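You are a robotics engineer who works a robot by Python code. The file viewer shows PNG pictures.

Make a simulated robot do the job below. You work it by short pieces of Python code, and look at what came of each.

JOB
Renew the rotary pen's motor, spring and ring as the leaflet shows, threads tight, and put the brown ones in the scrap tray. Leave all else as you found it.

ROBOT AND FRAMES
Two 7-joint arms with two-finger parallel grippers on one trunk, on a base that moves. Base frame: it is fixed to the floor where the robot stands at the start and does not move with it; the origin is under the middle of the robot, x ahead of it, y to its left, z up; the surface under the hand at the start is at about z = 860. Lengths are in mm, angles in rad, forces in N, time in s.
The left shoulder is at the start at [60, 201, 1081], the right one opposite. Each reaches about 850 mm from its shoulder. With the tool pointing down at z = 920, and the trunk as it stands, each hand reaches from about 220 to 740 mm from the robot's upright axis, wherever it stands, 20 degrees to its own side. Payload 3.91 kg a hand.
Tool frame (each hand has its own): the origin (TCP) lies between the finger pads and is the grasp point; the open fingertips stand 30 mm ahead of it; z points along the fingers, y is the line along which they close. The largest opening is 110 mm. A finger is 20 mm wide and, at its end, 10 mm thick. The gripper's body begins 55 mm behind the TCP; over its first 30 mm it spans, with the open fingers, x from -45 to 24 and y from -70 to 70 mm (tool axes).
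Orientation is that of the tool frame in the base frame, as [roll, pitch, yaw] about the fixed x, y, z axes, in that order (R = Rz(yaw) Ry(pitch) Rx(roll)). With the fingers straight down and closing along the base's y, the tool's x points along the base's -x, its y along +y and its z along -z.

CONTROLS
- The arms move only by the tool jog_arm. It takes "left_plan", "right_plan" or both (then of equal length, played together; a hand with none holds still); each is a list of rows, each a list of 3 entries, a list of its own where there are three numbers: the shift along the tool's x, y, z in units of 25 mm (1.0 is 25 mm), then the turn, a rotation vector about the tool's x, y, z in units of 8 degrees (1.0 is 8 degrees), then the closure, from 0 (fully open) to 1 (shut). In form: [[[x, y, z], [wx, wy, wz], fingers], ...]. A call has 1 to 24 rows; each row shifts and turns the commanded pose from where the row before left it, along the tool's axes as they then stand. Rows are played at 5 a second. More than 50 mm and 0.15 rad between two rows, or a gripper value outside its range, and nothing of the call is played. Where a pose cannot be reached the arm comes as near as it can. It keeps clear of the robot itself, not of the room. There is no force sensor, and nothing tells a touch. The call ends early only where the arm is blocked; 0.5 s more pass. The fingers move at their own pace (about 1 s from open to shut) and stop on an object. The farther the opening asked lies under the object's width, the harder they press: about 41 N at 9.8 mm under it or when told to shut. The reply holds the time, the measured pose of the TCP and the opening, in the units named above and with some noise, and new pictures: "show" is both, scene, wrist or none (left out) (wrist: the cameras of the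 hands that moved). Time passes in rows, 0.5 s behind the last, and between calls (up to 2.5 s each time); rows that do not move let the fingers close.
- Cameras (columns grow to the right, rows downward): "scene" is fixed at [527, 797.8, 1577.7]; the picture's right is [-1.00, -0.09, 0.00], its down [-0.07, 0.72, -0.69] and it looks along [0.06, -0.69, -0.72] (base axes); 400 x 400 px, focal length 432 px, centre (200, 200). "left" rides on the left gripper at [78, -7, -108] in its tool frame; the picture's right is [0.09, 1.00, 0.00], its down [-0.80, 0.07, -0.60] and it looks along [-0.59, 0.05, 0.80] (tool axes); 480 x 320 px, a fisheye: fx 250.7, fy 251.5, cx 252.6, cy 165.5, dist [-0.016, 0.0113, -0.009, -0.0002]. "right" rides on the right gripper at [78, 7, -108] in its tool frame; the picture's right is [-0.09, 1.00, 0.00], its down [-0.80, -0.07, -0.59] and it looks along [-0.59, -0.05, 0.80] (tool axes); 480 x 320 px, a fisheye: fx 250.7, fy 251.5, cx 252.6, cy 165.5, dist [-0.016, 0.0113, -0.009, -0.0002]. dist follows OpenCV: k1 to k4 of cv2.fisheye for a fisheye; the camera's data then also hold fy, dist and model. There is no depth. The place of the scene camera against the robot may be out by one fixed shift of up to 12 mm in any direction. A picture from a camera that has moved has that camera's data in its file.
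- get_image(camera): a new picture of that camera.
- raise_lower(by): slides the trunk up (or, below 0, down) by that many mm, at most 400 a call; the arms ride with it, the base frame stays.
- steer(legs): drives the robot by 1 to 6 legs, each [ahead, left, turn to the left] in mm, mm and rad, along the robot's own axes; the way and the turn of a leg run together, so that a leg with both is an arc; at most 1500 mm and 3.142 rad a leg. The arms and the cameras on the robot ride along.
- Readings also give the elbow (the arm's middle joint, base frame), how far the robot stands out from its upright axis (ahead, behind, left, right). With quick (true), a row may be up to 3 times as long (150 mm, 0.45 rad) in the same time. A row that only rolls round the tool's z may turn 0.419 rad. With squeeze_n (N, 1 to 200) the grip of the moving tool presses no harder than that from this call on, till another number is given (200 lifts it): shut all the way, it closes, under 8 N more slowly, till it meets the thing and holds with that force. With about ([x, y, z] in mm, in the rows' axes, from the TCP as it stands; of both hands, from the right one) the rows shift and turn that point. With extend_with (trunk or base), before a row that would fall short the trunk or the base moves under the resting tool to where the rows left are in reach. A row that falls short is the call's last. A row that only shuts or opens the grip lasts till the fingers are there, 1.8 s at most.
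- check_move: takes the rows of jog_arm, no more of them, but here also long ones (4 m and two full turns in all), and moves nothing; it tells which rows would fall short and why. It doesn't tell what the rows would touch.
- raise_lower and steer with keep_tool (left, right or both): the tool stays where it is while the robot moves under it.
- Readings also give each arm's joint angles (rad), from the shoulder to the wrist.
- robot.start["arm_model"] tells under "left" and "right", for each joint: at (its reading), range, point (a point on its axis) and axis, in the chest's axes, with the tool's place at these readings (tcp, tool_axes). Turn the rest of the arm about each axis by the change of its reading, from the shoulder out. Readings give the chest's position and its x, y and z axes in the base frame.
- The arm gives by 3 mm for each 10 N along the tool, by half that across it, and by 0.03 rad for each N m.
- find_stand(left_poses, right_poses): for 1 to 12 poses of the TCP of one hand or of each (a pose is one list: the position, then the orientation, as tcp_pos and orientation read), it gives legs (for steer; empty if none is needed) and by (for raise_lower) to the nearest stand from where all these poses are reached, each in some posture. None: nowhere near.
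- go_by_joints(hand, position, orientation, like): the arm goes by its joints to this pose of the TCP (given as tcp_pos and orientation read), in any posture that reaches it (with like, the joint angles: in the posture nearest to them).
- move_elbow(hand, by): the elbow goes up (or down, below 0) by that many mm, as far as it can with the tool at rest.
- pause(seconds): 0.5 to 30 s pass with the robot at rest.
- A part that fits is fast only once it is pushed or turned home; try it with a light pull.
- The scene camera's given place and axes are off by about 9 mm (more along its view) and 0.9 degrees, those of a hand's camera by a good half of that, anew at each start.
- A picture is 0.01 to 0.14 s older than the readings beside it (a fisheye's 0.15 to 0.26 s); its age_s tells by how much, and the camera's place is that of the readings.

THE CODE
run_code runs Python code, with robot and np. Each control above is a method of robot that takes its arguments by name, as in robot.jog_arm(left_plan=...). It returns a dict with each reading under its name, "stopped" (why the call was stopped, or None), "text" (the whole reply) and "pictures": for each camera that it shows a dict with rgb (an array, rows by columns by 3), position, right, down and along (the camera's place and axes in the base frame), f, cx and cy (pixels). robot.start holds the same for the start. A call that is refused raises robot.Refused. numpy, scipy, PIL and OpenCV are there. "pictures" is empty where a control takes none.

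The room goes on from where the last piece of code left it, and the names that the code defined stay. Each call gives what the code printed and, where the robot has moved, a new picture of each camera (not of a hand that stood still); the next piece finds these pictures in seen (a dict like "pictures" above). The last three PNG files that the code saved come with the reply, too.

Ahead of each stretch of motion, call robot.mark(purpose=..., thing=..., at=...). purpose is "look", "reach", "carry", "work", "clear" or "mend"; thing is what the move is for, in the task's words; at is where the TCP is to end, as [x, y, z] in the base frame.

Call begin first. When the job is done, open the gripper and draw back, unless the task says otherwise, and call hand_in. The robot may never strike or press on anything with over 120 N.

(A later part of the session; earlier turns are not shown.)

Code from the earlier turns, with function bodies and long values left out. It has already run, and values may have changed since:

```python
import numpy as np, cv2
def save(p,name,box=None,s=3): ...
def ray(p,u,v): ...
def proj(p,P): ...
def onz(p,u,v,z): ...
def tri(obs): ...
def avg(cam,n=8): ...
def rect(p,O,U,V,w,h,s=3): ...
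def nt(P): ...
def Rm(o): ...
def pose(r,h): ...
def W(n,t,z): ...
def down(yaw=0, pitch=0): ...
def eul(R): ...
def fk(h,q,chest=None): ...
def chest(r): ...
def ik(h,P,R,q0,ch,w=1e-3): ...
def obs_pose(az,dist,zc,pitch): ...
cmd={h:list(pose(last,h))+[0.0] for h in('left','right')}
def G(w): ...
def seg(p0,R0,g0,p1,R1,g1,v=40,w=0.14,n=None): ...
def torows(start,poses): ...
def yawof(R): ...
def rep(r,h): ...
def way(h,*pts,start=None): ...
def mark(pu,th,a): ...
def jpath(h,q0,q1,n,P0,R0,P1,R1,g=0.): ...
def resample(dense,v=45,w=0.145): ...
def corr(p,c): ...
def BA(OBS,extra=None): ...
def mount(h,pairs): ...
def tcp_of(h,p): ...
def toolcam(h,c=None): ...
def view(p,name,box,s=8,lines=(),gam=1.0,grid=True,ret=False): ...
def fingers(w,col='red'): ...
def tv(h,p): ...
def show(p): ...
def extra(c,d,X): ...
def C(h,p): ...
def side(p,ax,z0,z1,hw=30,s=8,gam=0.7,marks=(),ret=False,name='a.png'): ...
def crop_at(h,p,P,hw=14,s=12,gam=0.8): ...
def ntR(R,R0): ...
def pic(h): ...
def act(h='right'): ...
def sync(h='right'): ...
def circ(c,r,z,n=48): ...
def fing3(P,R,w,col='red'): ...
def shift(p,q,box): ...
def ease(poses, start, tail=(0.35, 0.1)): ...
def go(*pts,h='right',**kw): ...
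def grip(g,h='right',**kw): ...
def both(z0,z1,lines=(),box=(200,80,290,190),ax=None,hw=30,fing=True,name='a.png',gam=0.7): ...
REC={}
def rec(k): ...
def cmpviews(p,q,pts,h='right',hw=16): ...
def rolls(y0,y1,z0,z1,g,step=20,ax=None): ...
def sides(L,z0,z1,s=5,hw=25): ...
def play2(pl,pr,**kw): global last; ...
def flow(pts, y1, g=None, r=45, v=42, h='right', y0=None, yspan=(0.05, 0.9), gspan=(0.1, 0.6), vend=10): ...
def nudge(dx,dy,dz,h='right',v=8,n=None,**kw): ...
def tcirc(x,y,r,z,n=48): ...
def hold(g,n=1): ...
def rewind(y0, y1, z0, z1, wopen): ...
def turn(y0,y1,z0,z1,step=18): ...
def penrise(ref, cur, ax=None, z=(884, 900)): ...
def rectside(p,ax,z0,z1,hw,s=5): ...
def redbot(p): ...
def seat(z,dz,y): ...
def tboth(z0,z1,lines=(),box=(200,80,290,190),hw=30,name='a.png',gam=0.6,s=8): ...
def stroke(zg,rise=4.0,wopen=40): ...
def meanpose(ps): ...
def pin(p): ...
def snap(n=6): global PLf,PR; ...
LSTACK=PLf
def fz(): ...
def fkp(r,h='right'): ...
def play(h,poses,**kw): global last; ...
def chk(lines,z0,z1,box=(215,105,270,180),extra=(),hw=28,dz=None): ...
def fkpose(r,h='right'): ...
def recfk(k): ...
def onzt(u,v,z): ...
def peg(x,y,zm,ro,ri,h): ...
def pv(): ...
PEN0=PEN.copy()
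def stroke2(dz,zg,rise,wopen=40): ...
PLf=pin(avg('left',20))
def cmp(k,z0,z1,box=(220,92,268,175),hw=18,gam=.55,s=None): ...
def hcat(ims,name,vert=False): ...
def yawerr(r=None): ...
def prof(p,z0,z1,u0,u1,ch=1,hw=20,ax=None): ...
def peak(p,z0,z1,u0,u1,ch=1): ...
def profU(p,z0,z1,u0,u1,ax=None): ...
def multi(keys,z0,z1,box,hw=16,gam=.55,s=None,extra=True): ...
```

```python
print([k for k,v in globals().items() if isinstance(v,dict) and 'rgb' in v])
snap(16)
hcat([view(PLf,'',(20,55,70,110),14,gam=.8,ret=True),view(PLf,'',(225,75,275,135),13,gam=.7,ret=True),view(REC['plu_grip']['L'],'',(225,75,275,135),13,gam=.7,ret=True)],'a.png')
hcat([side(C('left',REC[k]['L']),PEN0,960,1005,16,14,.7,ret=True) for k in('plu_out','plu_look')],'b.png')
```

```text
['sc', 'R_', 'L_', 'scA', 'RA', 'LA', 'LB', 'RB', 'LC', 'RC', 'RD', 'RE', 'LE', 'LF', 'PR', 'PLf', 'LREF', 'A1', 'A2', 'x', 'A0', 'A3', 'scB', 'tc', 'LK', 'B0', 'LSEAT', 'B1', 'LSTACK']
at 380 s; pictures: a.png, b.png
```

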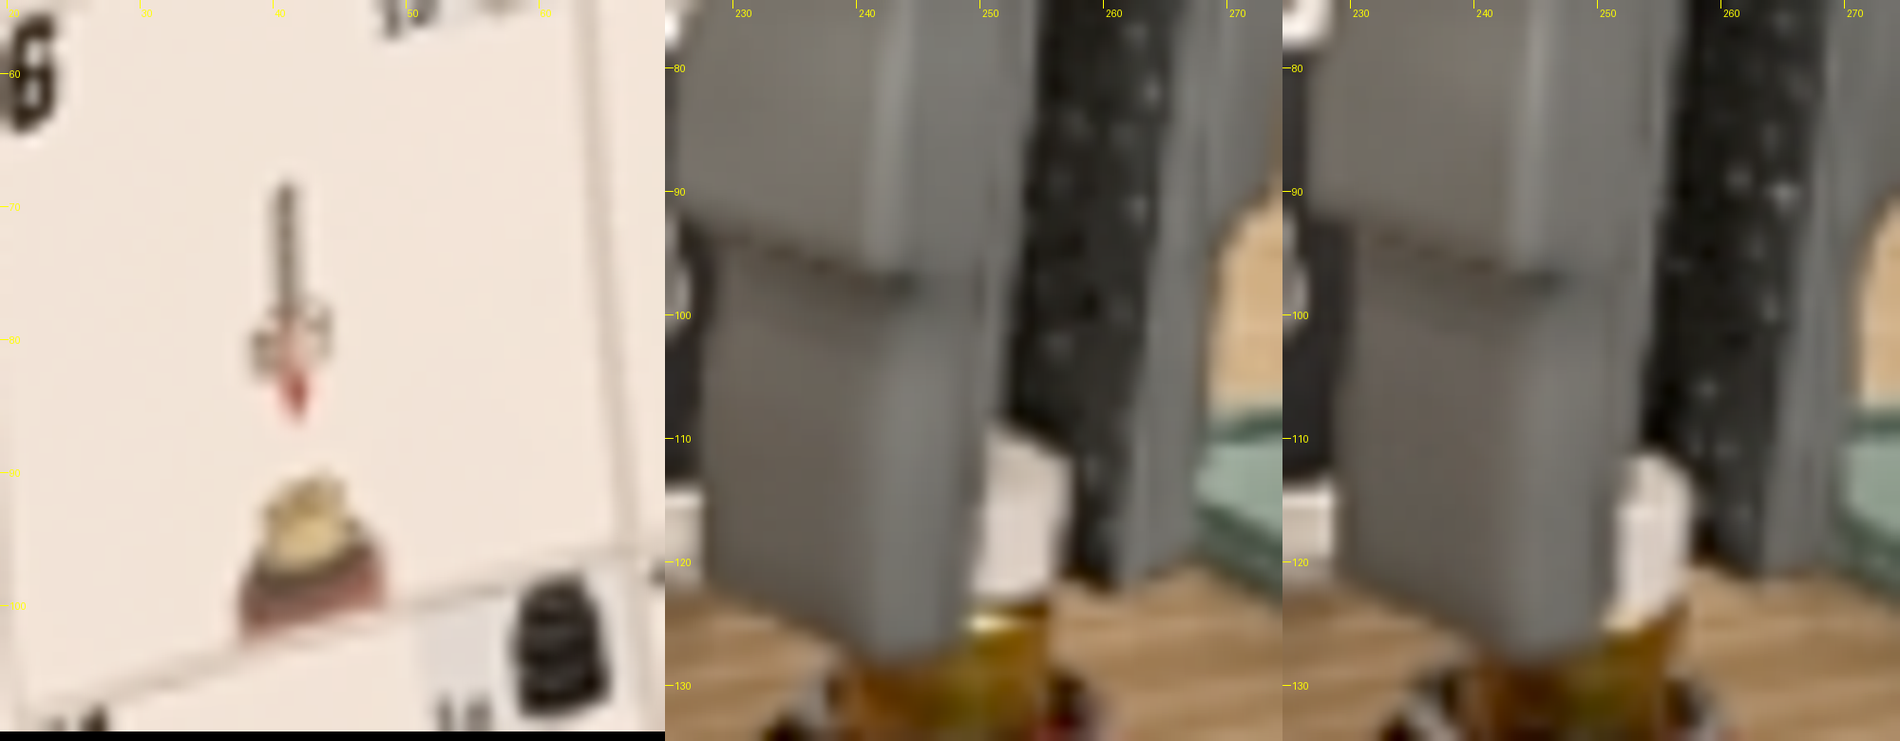

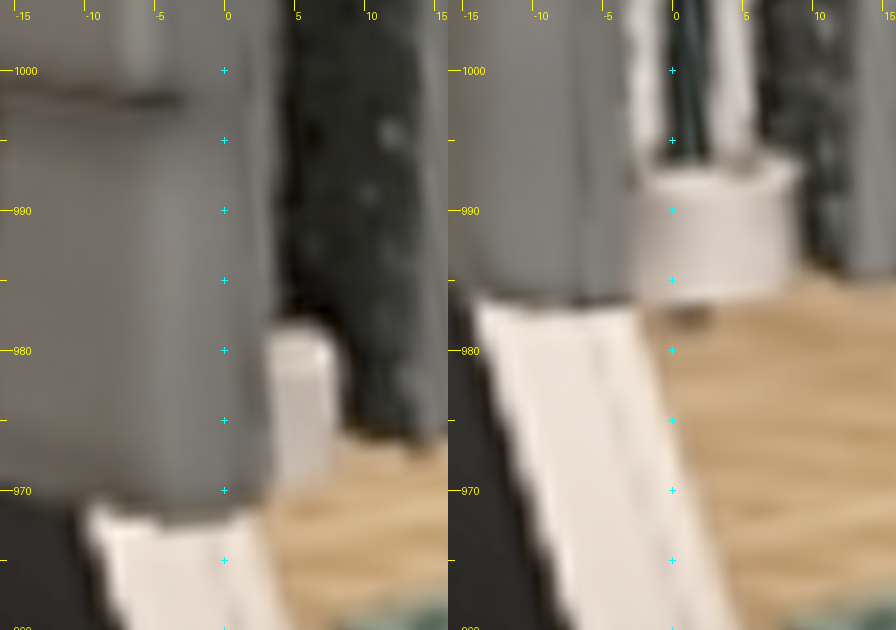

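```python
nudge(0,0,2.6,n=2)
snap(10); multi(['plu_grip','plu_mid'],935,975,(222,100,266,185))
```

```text
r t 381.0 cmd [596.55 268.   976.9 ] fk-cmd [-2.03 -1.31  2.93] fkz 979.8 cam [ 0.57 -0.23  0.3 ] rot [ 3.8 -4.4 -6.8] w 14.2 q7 0.457
at 381 s; pictures: scene, a.png, b.png
```

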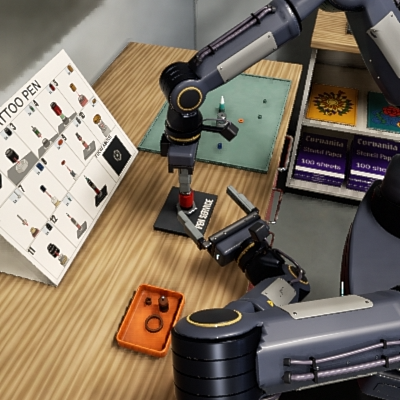

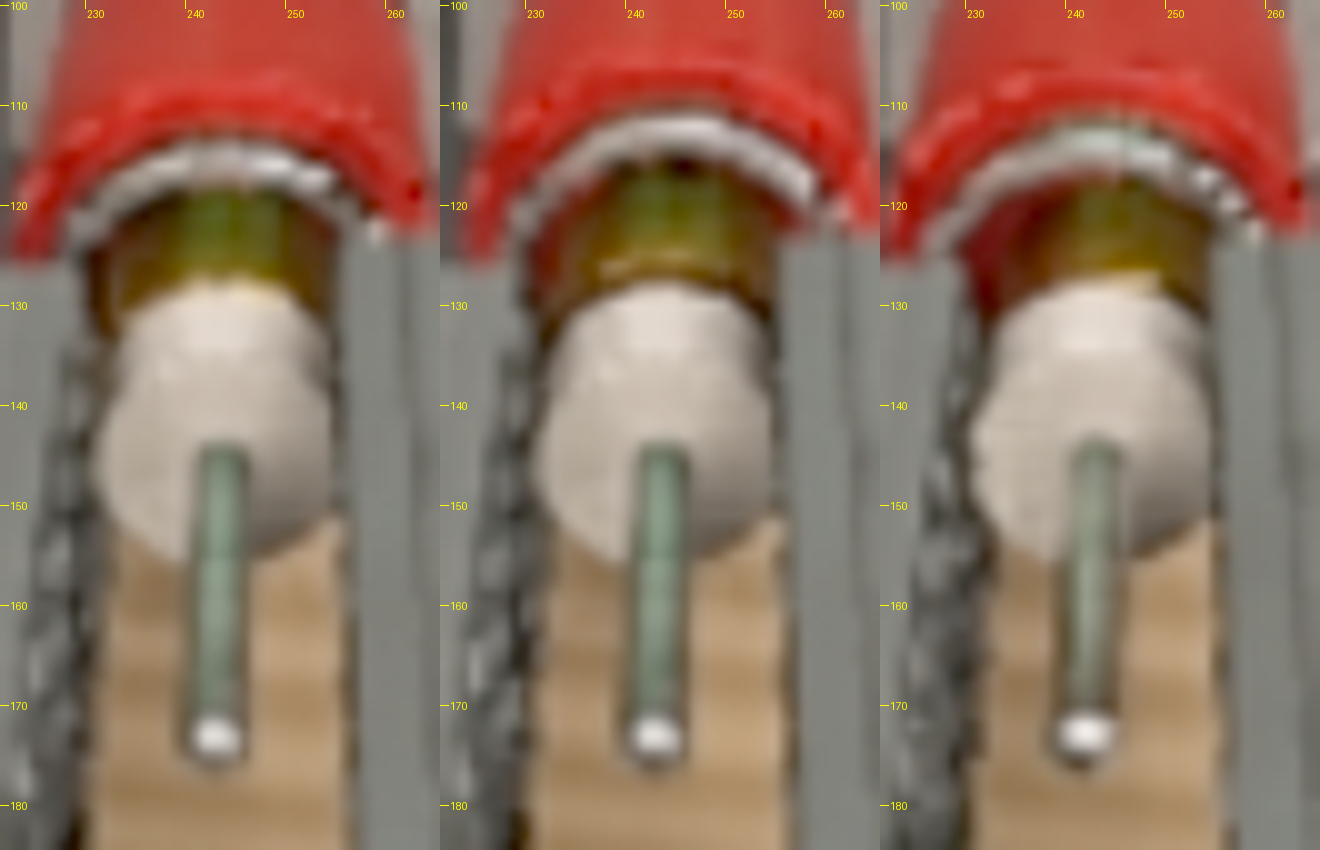

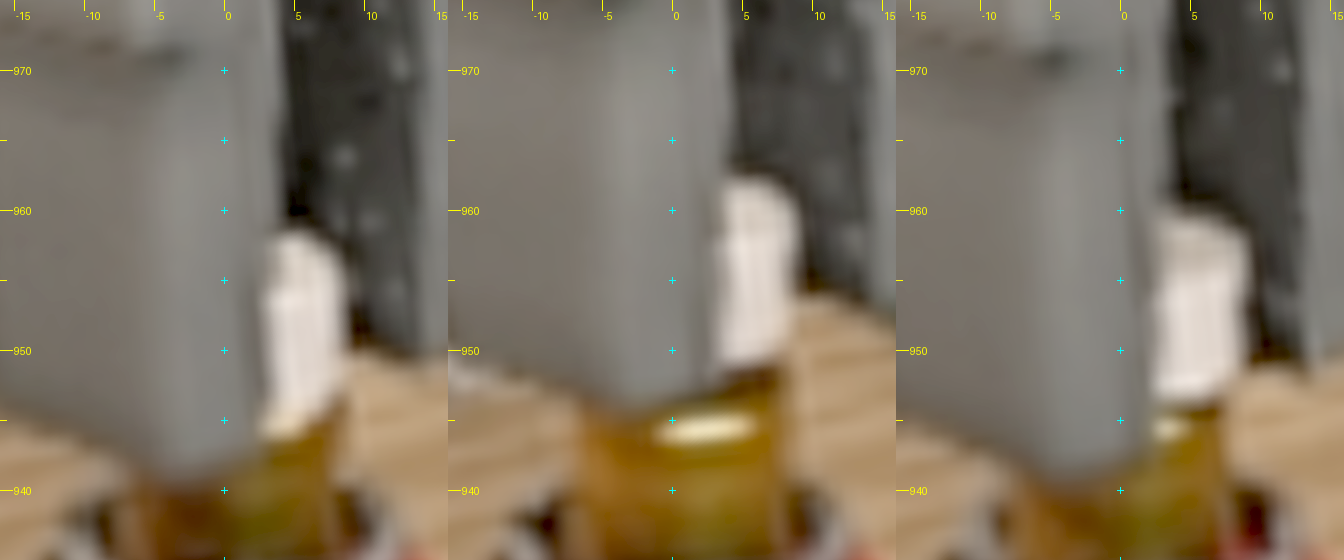

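```python
hcat([side(C('left',x),PEN0,930,972,14,16,.8,ret=True) for x in (REC['spr_out']['L'],REC['plu_grip']['L'],REC['plu_mid']['L'],PLf)],'a.png')
import matplotlib
for nm,x,u in (('spr_out',REC['spr_out']['L'],5),('grip',REC['plu_grip']['L'],5.2),('mid',REC['plu_mid']['L'],5.5),('now',PLf,5.7)):
    zs,v=prof(x,940,966,u-1,u+1,2)
    print(nm,np.round(v[::5]).astype(int))
```

```text
Traceback (most recent call last):
  File "code129", line 2, in <module>
    import matplotlib
ModuleNotFoundError: No module named 'matplotlib'
at 381 s; pictures: a.png
```

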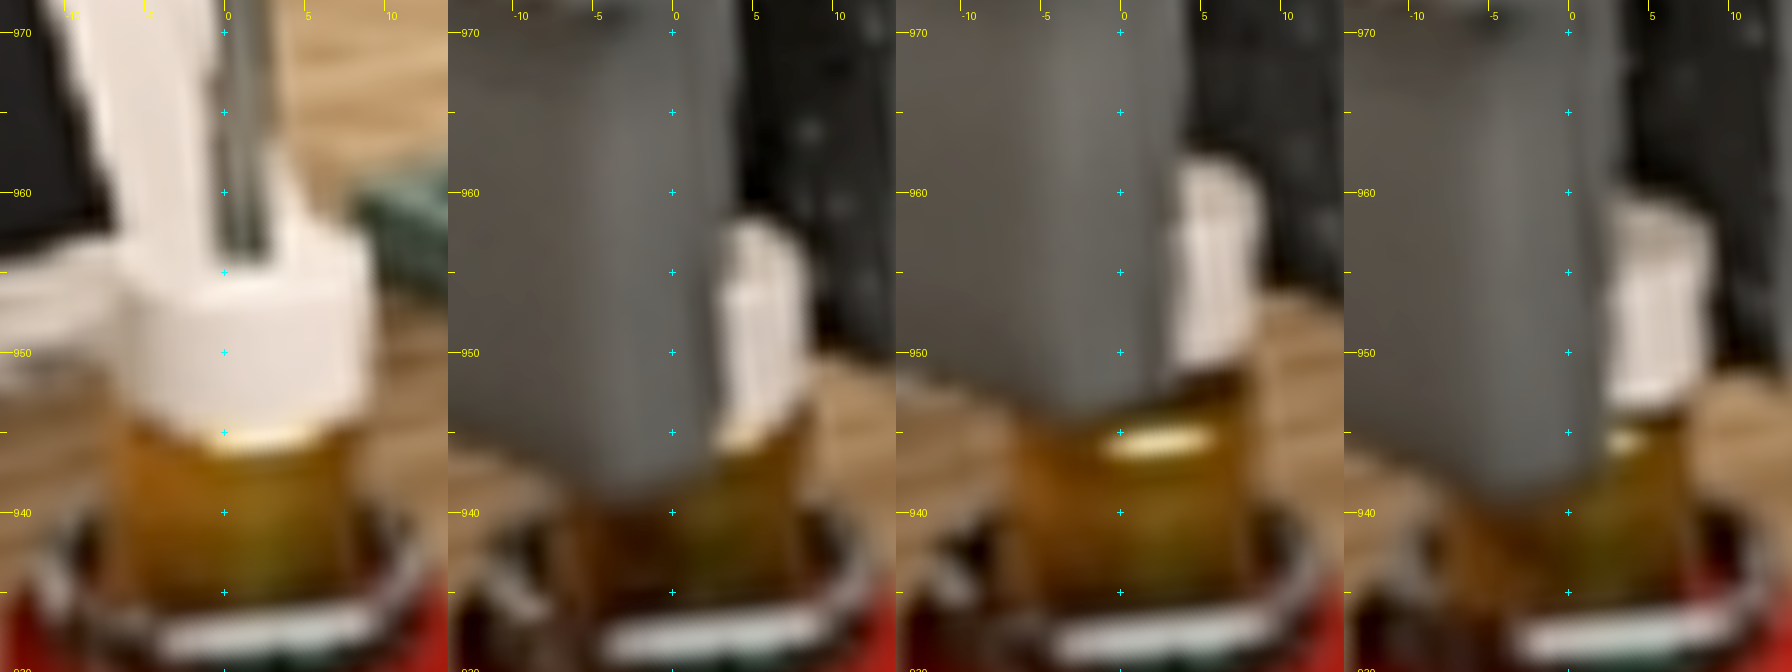

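```python
mark('clear','plunger',(596.5,268,1030))
print(nt(PLf['position']))
nudge(-0.3,0.4,0,n=1)
grip(G(26))
snap(8)
hcat([side(C('left',x),PEN0,930,990,14,13,.8,ret=True) for x in (REC['spr_out']['L'],REC['plu_grip']['L'],PLf)]+[view(PR,'',(215,100,270,185),9,gam=.7,ret=True)],'a.png')
```

```text
[ 433.25  402.23 1020.7 ]
r t 381.5 cmd [596.75 268.44 976.9 ] fk-cmd [-2.14 -1.68  2.52] fkz 979.4 cam [ 0.35 -0.42  0.25] rot [ 2.8 -2.6 -6.9] w 14.2 q7 0.457 
r t 382.3 cmd [596.75 268.44 976.9 ] fk-cmd [-2.42 -1.43  1.6 ] fkz 978.5 cam [-0.08 -0.4   0.6 ] rot [ 2.2 -0.8 -6.3] w 26.4 q7 0.457
at 382 s; pictures: scene, right, a.png
```

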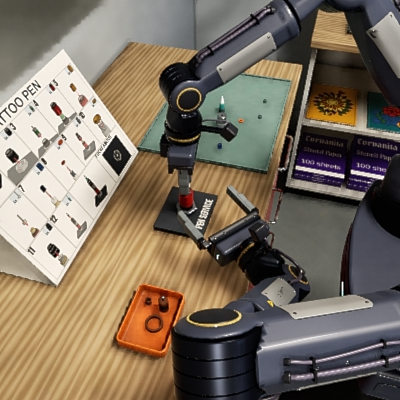

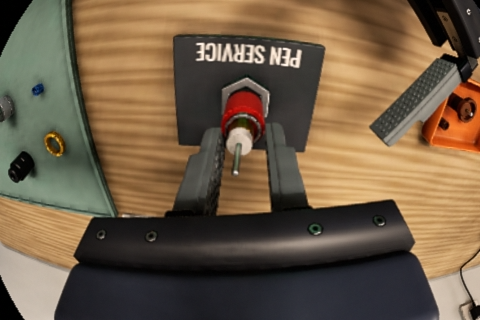

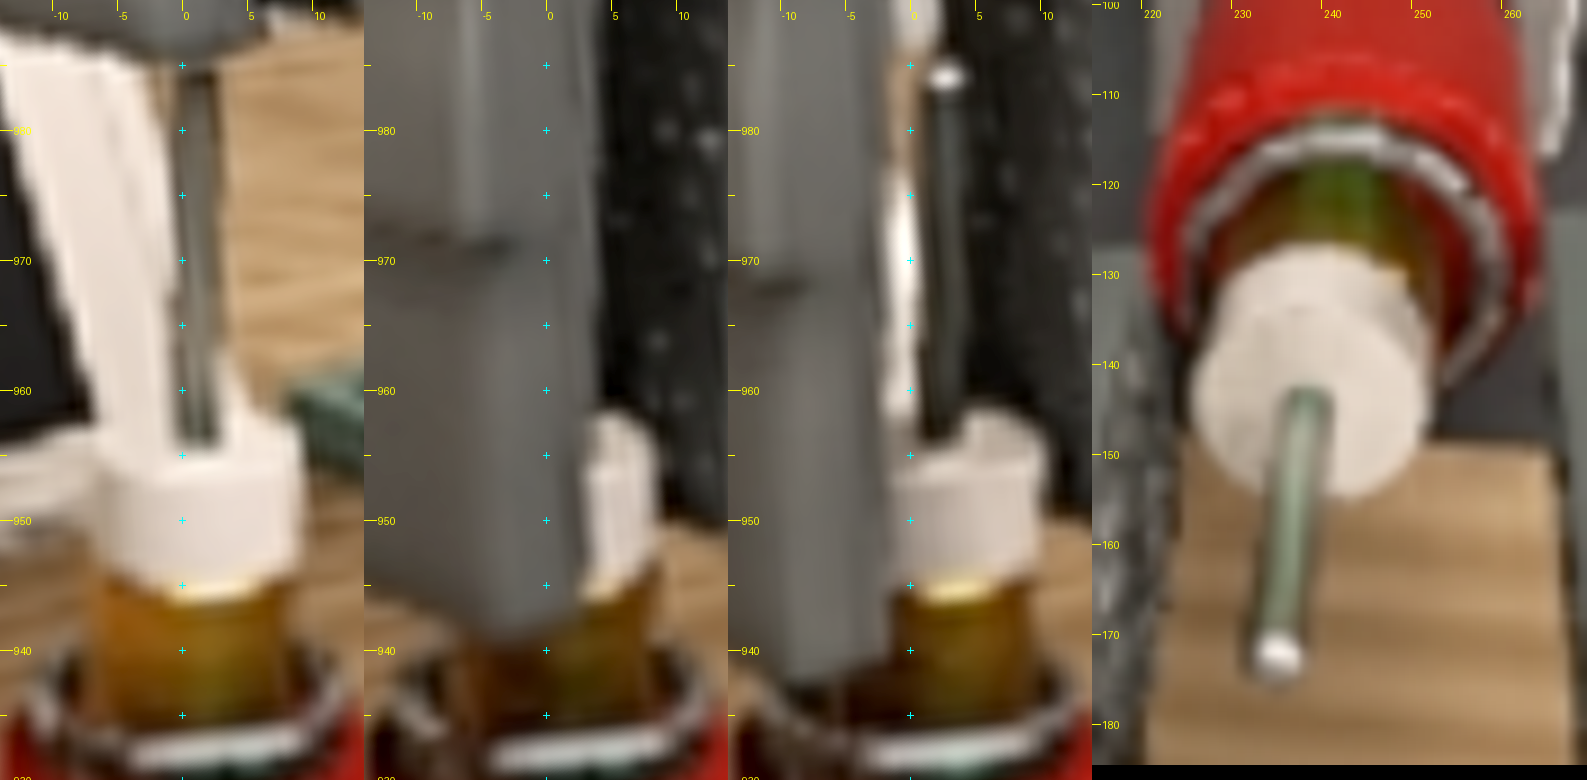

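```python
rec('plu2_rel')
c=nt(cmd['right'][0])
mark('reach','blue spring',(582.3,26.3,900.5))
play('right',flow([(c[0],c[1]-0.8,1050),(582.3,26.3,1000),(582.3,26.3,900.8)],10,r=28,vend=7))
snap(8)
box=(215,100,275,180)
hcat([view(REC[k]['R'],'',box,9,gam=.6,ret=True) for k in ('spr_grip','spr_out')]+[view(PR,'',box,9,gam=.6,ret=True)],'a.png')
hcat([side(C('left',x),PEN0,925,990,16,13,.7,ret=True) for x in (REC['spr_out']['L'],PLf)],'b.png')
for k in ['spr_grip','spr_mid','spr_out']: print(k,nt(REC[k]['cmd'][0]),nt(recfk(k)[0]))
```

```text
r t 385.2 cmd [582.28  26.3  900.8 ] fk-cmd [-3.67 -0.52  1.71] fkz 902.5 cam [-1.54 -1.19  0.42] rot [ 3.9 -2.1 -7.2] w 26.4 q7 -0.017 
spr_grip [595.87 267.89 987.2 ] [593.81 266.43 989.95]
spr_mid [595.87 267.89 994.2 ] [592.94 266.41 995.94]
spr_out [ 595.87  267.89 1019.2 ] [ 593.41  266.43 1021.05]
at 385 s; pictures: scene, right, a.png, b.png
```

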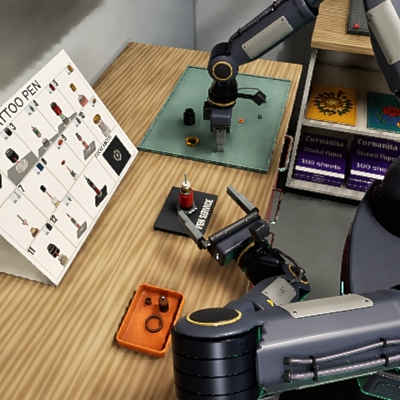

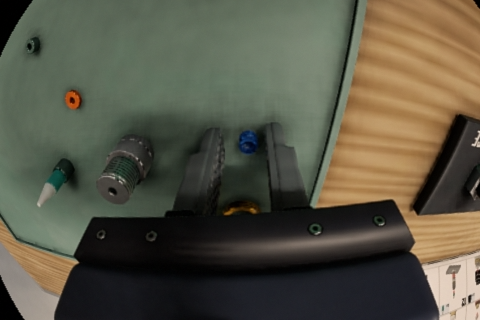

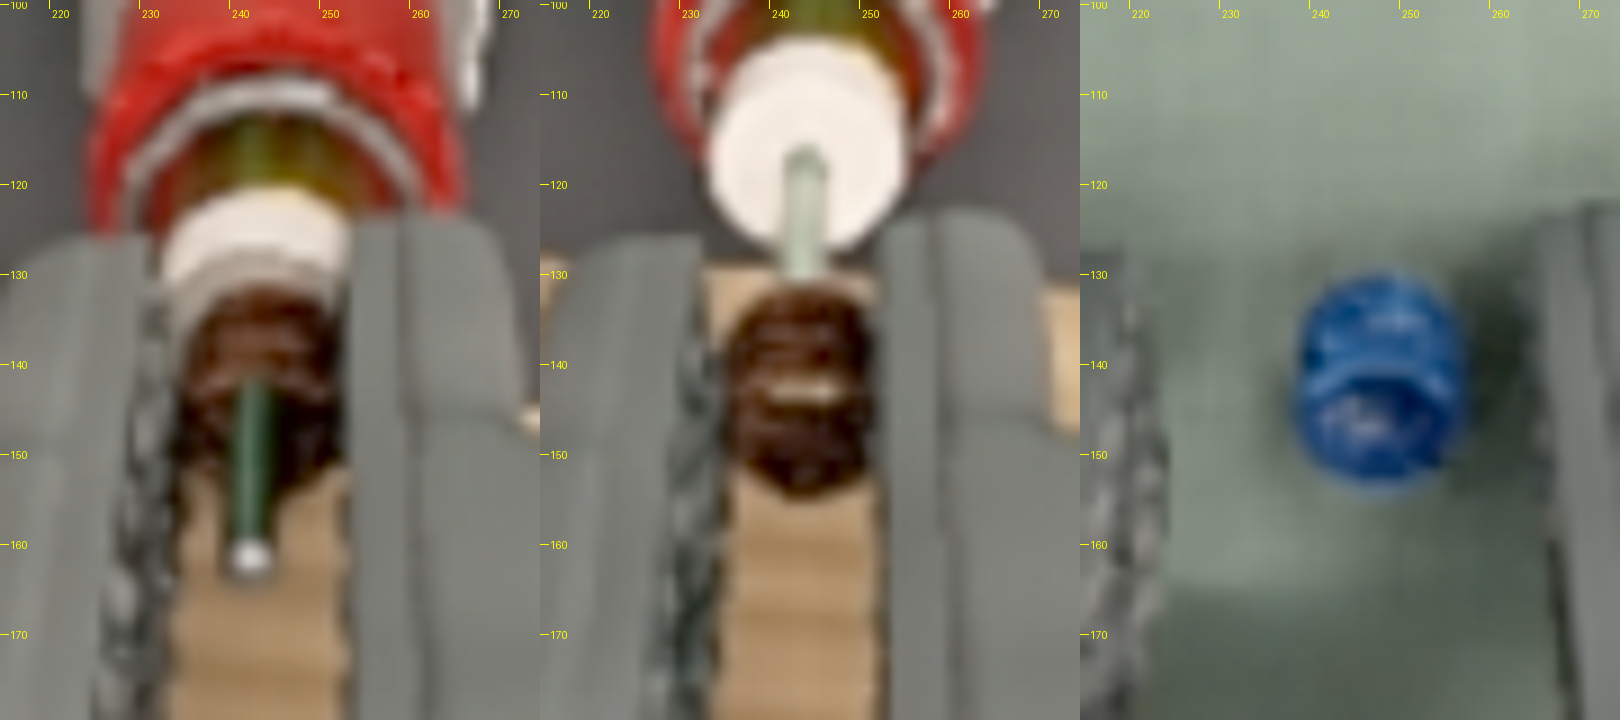

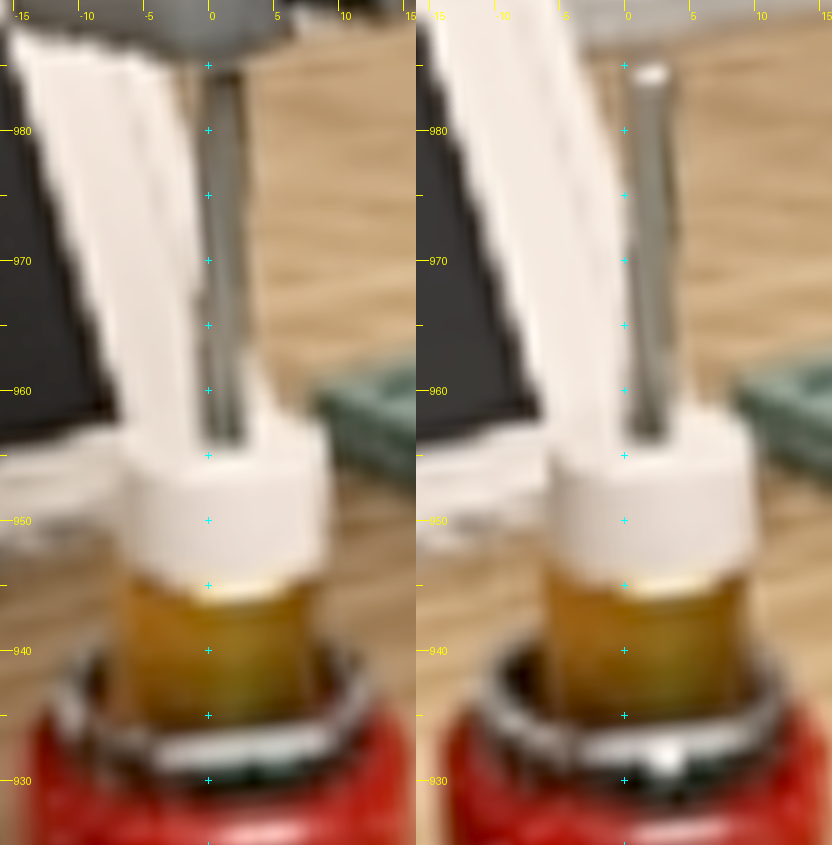

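```python
nudge(-0.9,2.7,0,n=2)
grip(1.0,squeeze_n=8)
c=nt(cmd['right'][0])
mark('carry','blue spring',(596,266.6,988))
play('right',flow([(c[0],c[1],1020),(596,266.6,1060),(596,266.6,1023)],10,r=30,vend=6))
snap(8); rec('spr2_above'); multi(['spr_mid','spr_out'],950,1010,(222,100,266,170))
```

```text
r t 386.0 cmd [582.68  29.11 900.8 ] fk-cmd [-3.85 -1.2   1.13] fkz 901.9 cam [-1.75 -2.38 -0.02] rot [ 2.4 -2.9 -7.2] w 26.4 q7 -0.01 
r t 387.7 cmd [582.68  29.11 900.8 ] fk-cmd [-4.19 -1.31  0.33] fkz 901.1 cam [-2.45 -1.04 -0.41] rot [ 6.  -4.2 -6.3] w 10.6 q7 -0.014 
r t 390.8 cmd [ 595.98  266.59 1023.  ] fk-cmd [-2.71 -0.31  0.83] fkz 1023.8 cam [-0.07 -0.31 -0.02] rot [ 5.1 -2.1 -5.4] w 10.6 q7 0.443
at 391 s; pictures: scene, right, a.png, b.png
```

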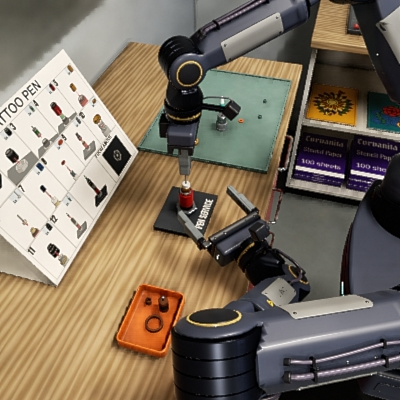

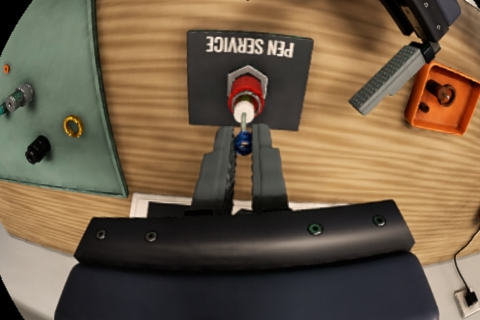

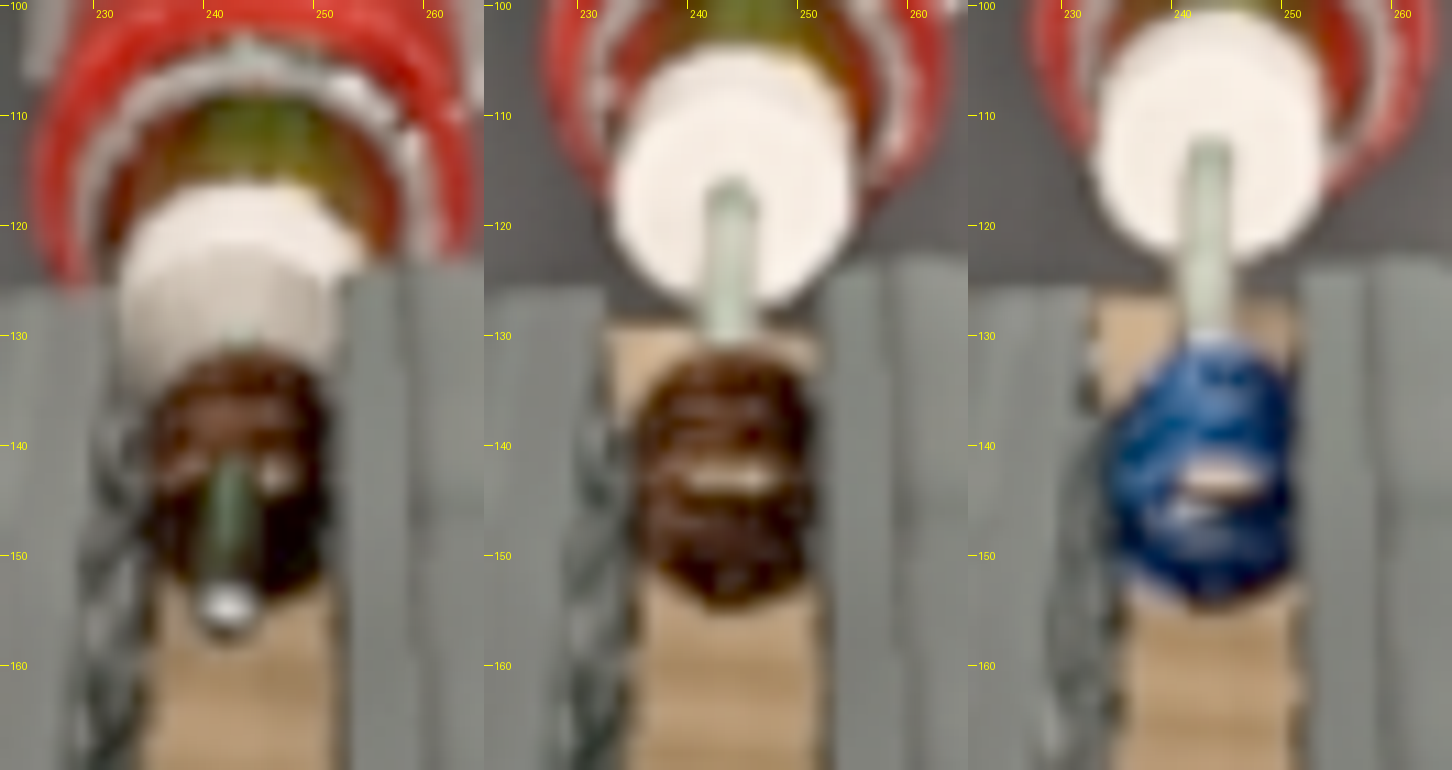

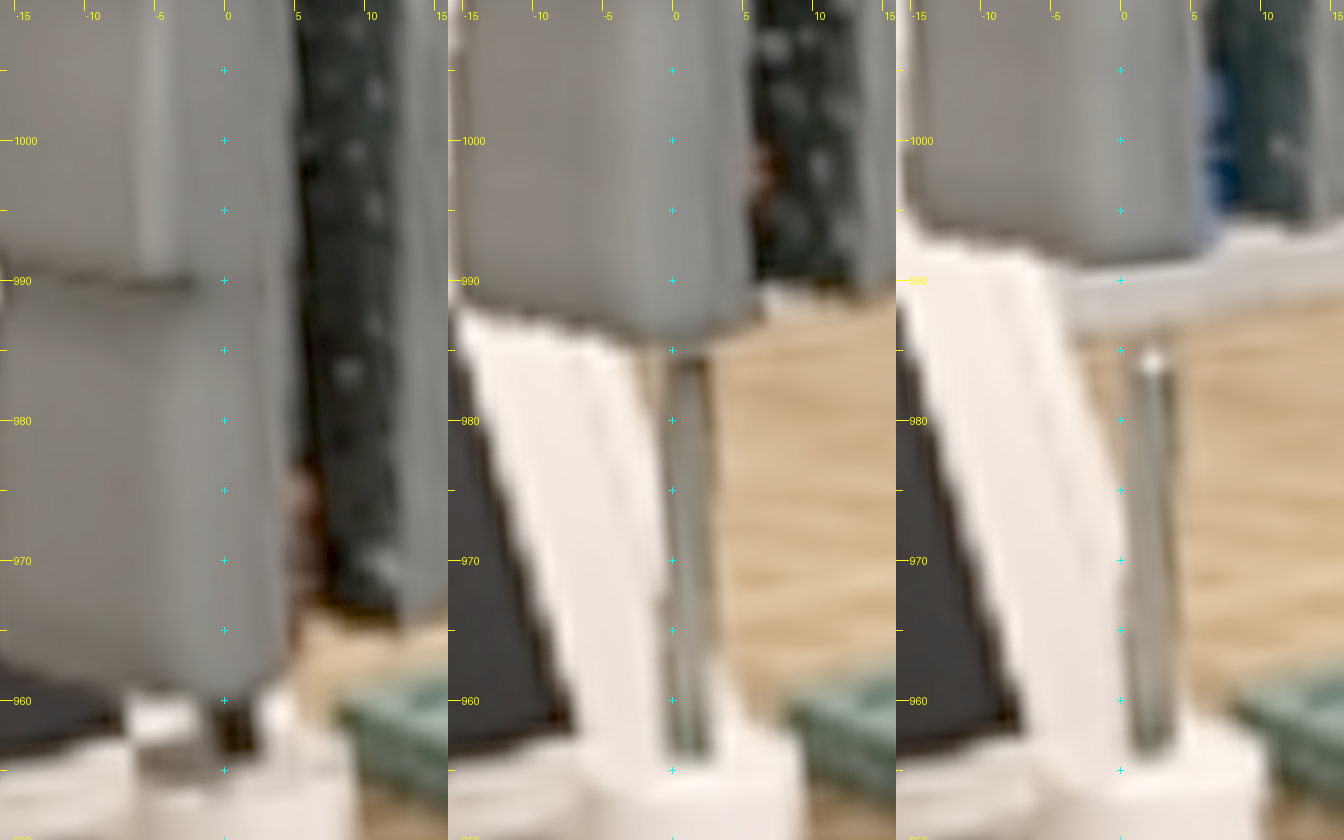

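```python
c=nt(cmd['right'][0])
go(dict(p=(c[0],c[1],1010),v=5),dict(p=(c[0],c[1],992),v=9),dict(p=(c[0],c[1],987.6),v=3))
snap(8); rec('spr2_seat'); multi(['spr_grip','spr_mid'],940,990,(222,100,266,170))
```

```text
r t 392.7 cmd [595.96 266.58 987.6 ] fk-cmd [-2.37 -1.55  1.84] fkz 989.4 cam [-0.67 -0.78  0.04] rot [ 5.  -3.5 -8. ] w 10.6 q7 0.456
at 393 s; pictures: scene, right, a.png, b.png
```

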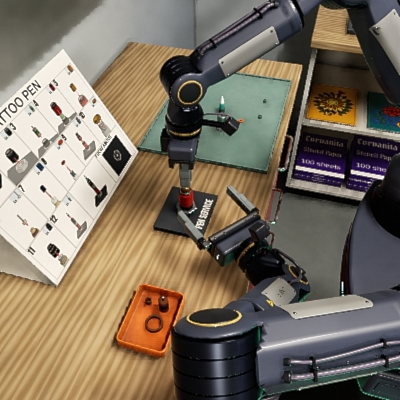

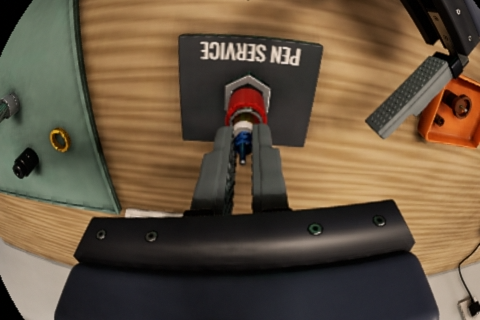

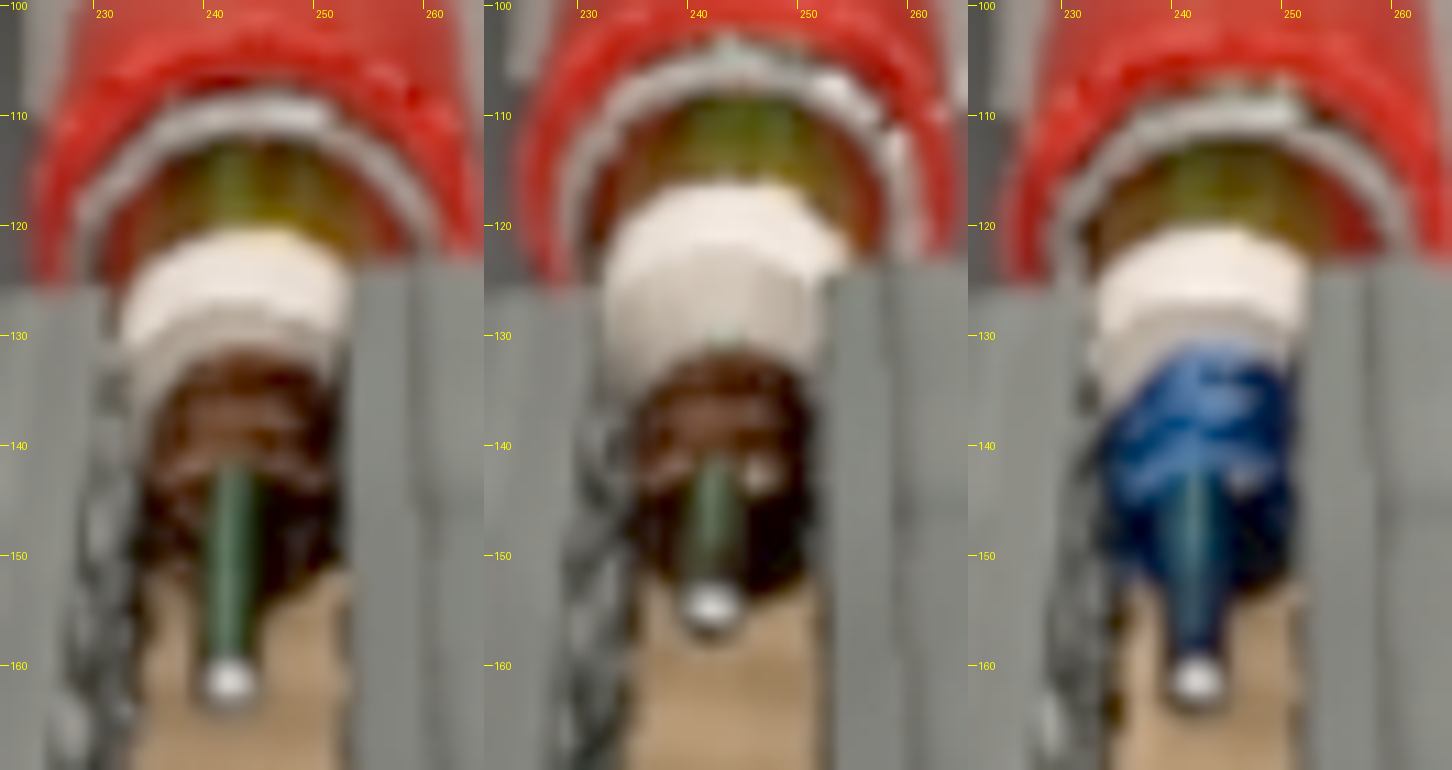

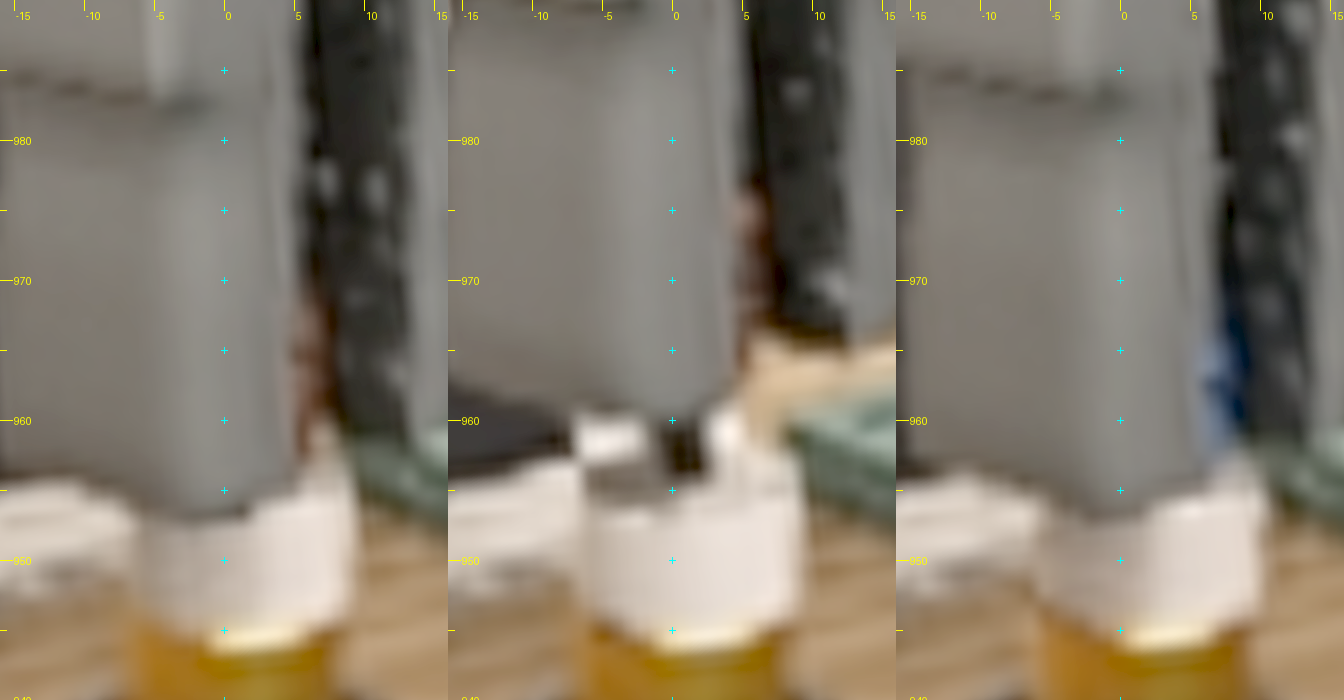

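```python
nudge(-0.4,1.0,0,n=1)
mark('clear','blue spring',(596,267.5,1030))
grip(G(24))
c=nt(cmd['right'][0])
for k in ['wash_grip','wash_mid','wash_out','wash_park','wash_rel']: print(k,nt(REC[k]['cmd'][0]),nt(recfk(k)[0]))
mark('reach','orange washer',(555,-100,896))
play('right',flow([(c[0],c[1],1052),(555,-100,1000),(555,-100,899)],10,r=28,vend=6))
snap(8)
box=(215,105,275,170)
hcat([view(REC[k]['R'],'',box,8,gam=.6,ret=True) for k in ('wash_grip','wash_park','wash_rel')]+[view(PR,'',box,8,gam=.6,ret=True)],'a.png')
hcat([side(C('left',x),PEN0,925,990,16,13,.7,ret=True) for x in (LSTACK,REC['wash_out']['L'],PLf)],'b.png')
```

```text
r t 393.2 cmd [596.16 267.63 987.6 ] fk-cmd [-2.44 -1.7   2.41] fkz 990.0 cam [-1.04 -1.41  2.  ] rot [ 5.3 -5.  -7.5] w 10.6 q7 0.457 
r t 394.0 cmd [596.16 267.63 987.6 ] fk-cmd [-2.95 -0.86  1.23] fkz 988.8 cam [-0.71 -1.    0.3 ] rot [ 3.8 -3.  -5.4] w 24.6 q7 0.457 
wash_grip [596.28 266.99 998.5 ] [594.09 265.33 999.63]
wash_mid [ 596.28  266.99 1003.5 ] [ 594.06  266.08 1005.04]
wash_out [ 596.28  266.99 1017.5 ] [ 593.38  265.69 1018.17]
wash_park [ 554.98 -100.    892.2 ] [ 551.85 -100.34  897.07]
wash_rel [ 554.98 -100.    893.7 ] [ 552.46 -101.79  897.64]
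r t 398.2 cmd [ 554.98 -100.    899.  ] fk-cmd [-4.03  0.41  1.86] fkz 900.9 cam [-1.83  0.61 -0.53] rot [ 4.4 -4.7 -7.1] w 24.6 q7 -0.358
at 398 s; pictures: scene, right, a.png, b.png
```

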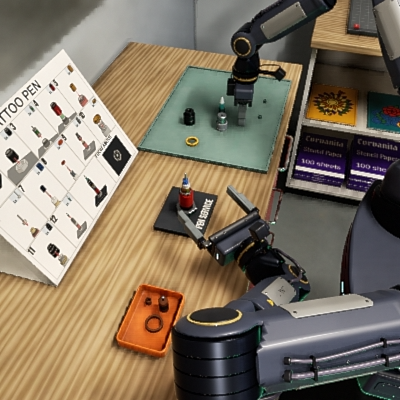

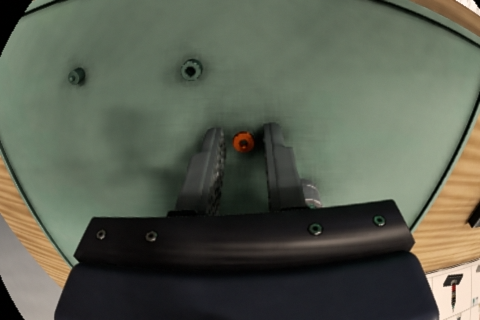

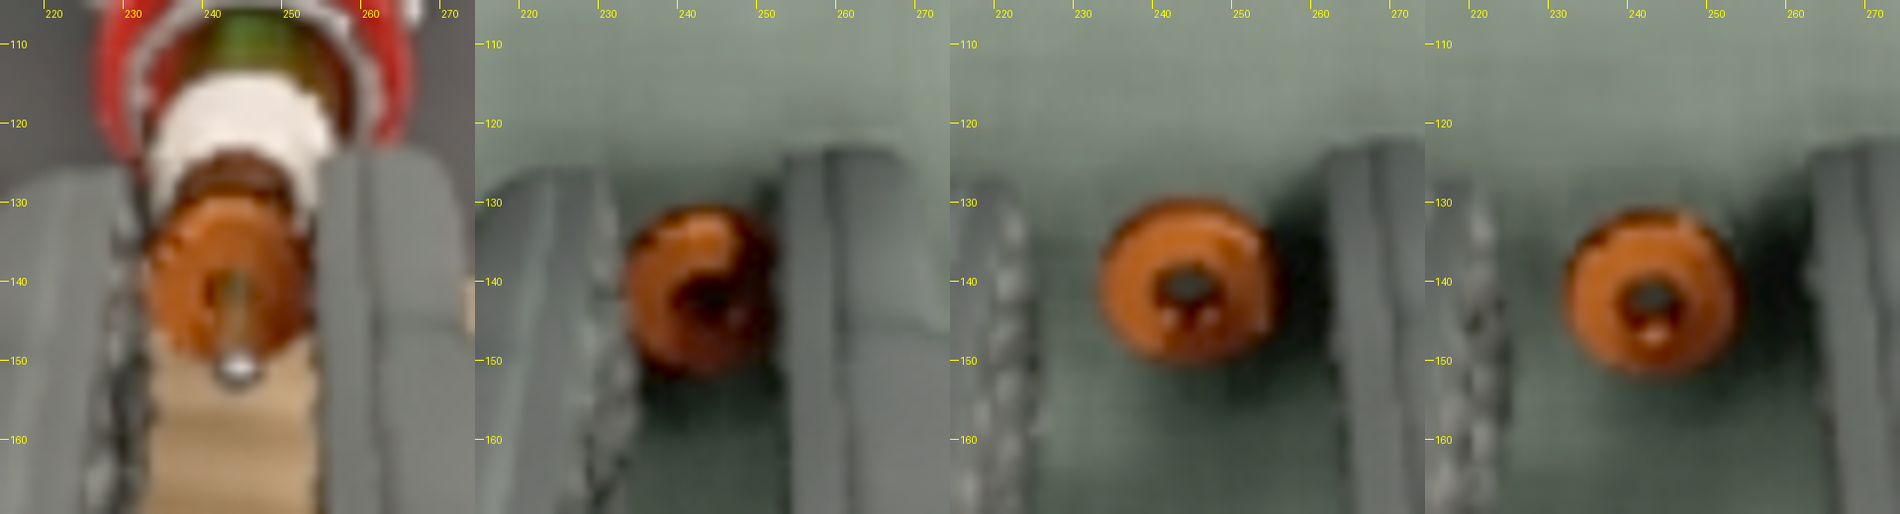

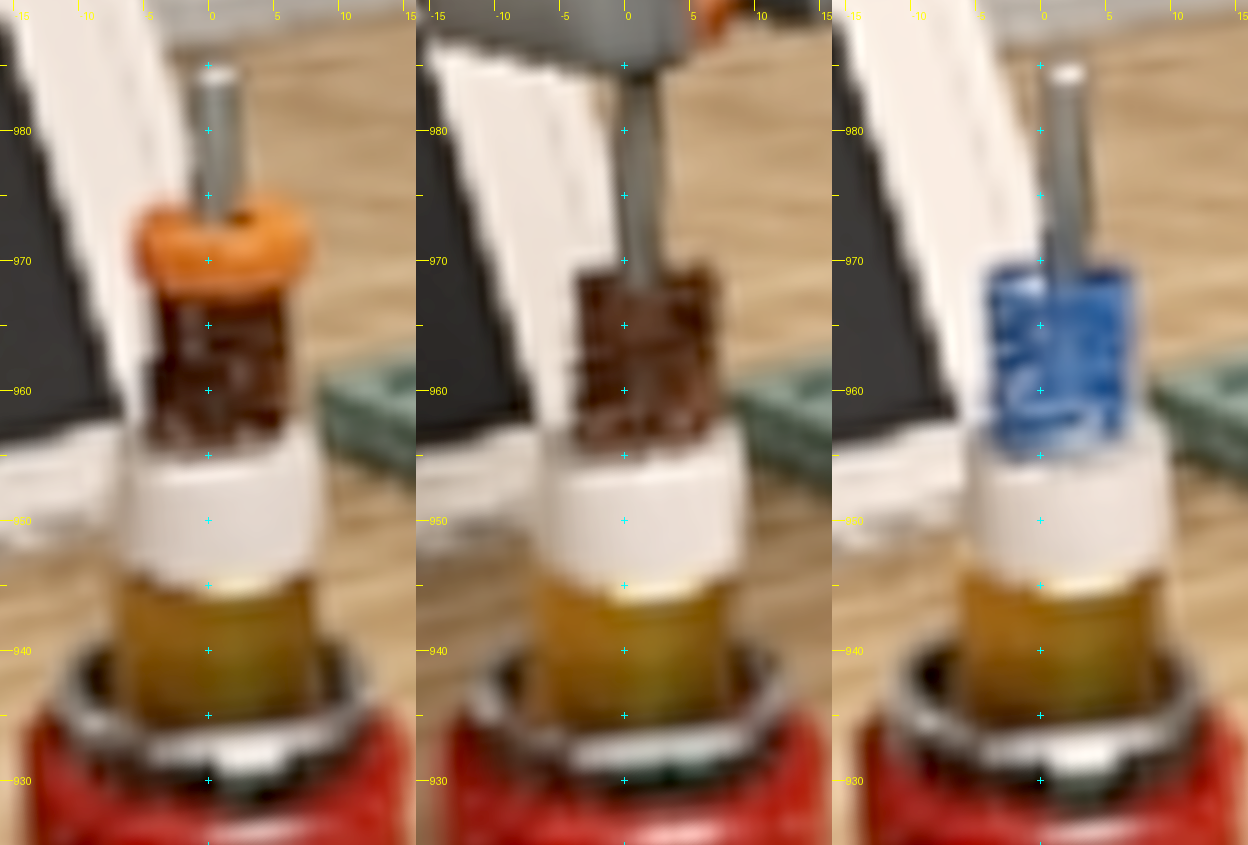

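```python
nudge(-2.0,0,-2.5,n=2)
grip(1.0,squeeze_n=10)
snap(6); W0=PR
c=nt(cmd['right'][0])
mark('carry','orange washer',(596,266.4,998.5))
play('right',flow([(c[0],c[1],1010),(596.1,266.4,1058),(596.1,266.4,1019)],10,r=30,vend=6))
snap(8); rec('wash2_above'); multi(['wash_mid','wash_out'],955,1005,(222,100,266,160))
```

```text
r t 399.1 cmd [556.93 -99.65 896.5 ] fk-cmd [-4.37  0.27  3.15] fkz 899.6 cam [-3.28 -0.86  1.01] rot [ 0.7 -3.6 -5.7] w 24.6 q7 -0.354 
r t 400.5 cmd [556.93 -99.65 896.5 ] fk-cmd [-3.92  0.7   2.7 ] fkz 899.2 cam [-2.55  0.88  0.6 ] rot [ 0.2 -0.7 -7.2] w 12.7 q7 -0.351 
r t 404.8 cmd [ 596.08  266.39 1019.  ] fk-cmd [-1.92 -0.91  1.36] fkz 1020.4 cam [ 0.26 -0.81  1.03] rot [ 7.6 -4.5 -8.4] w 12.7 q7 0.445
at 405 s; pictures: scene, right, a.png, b.png
```

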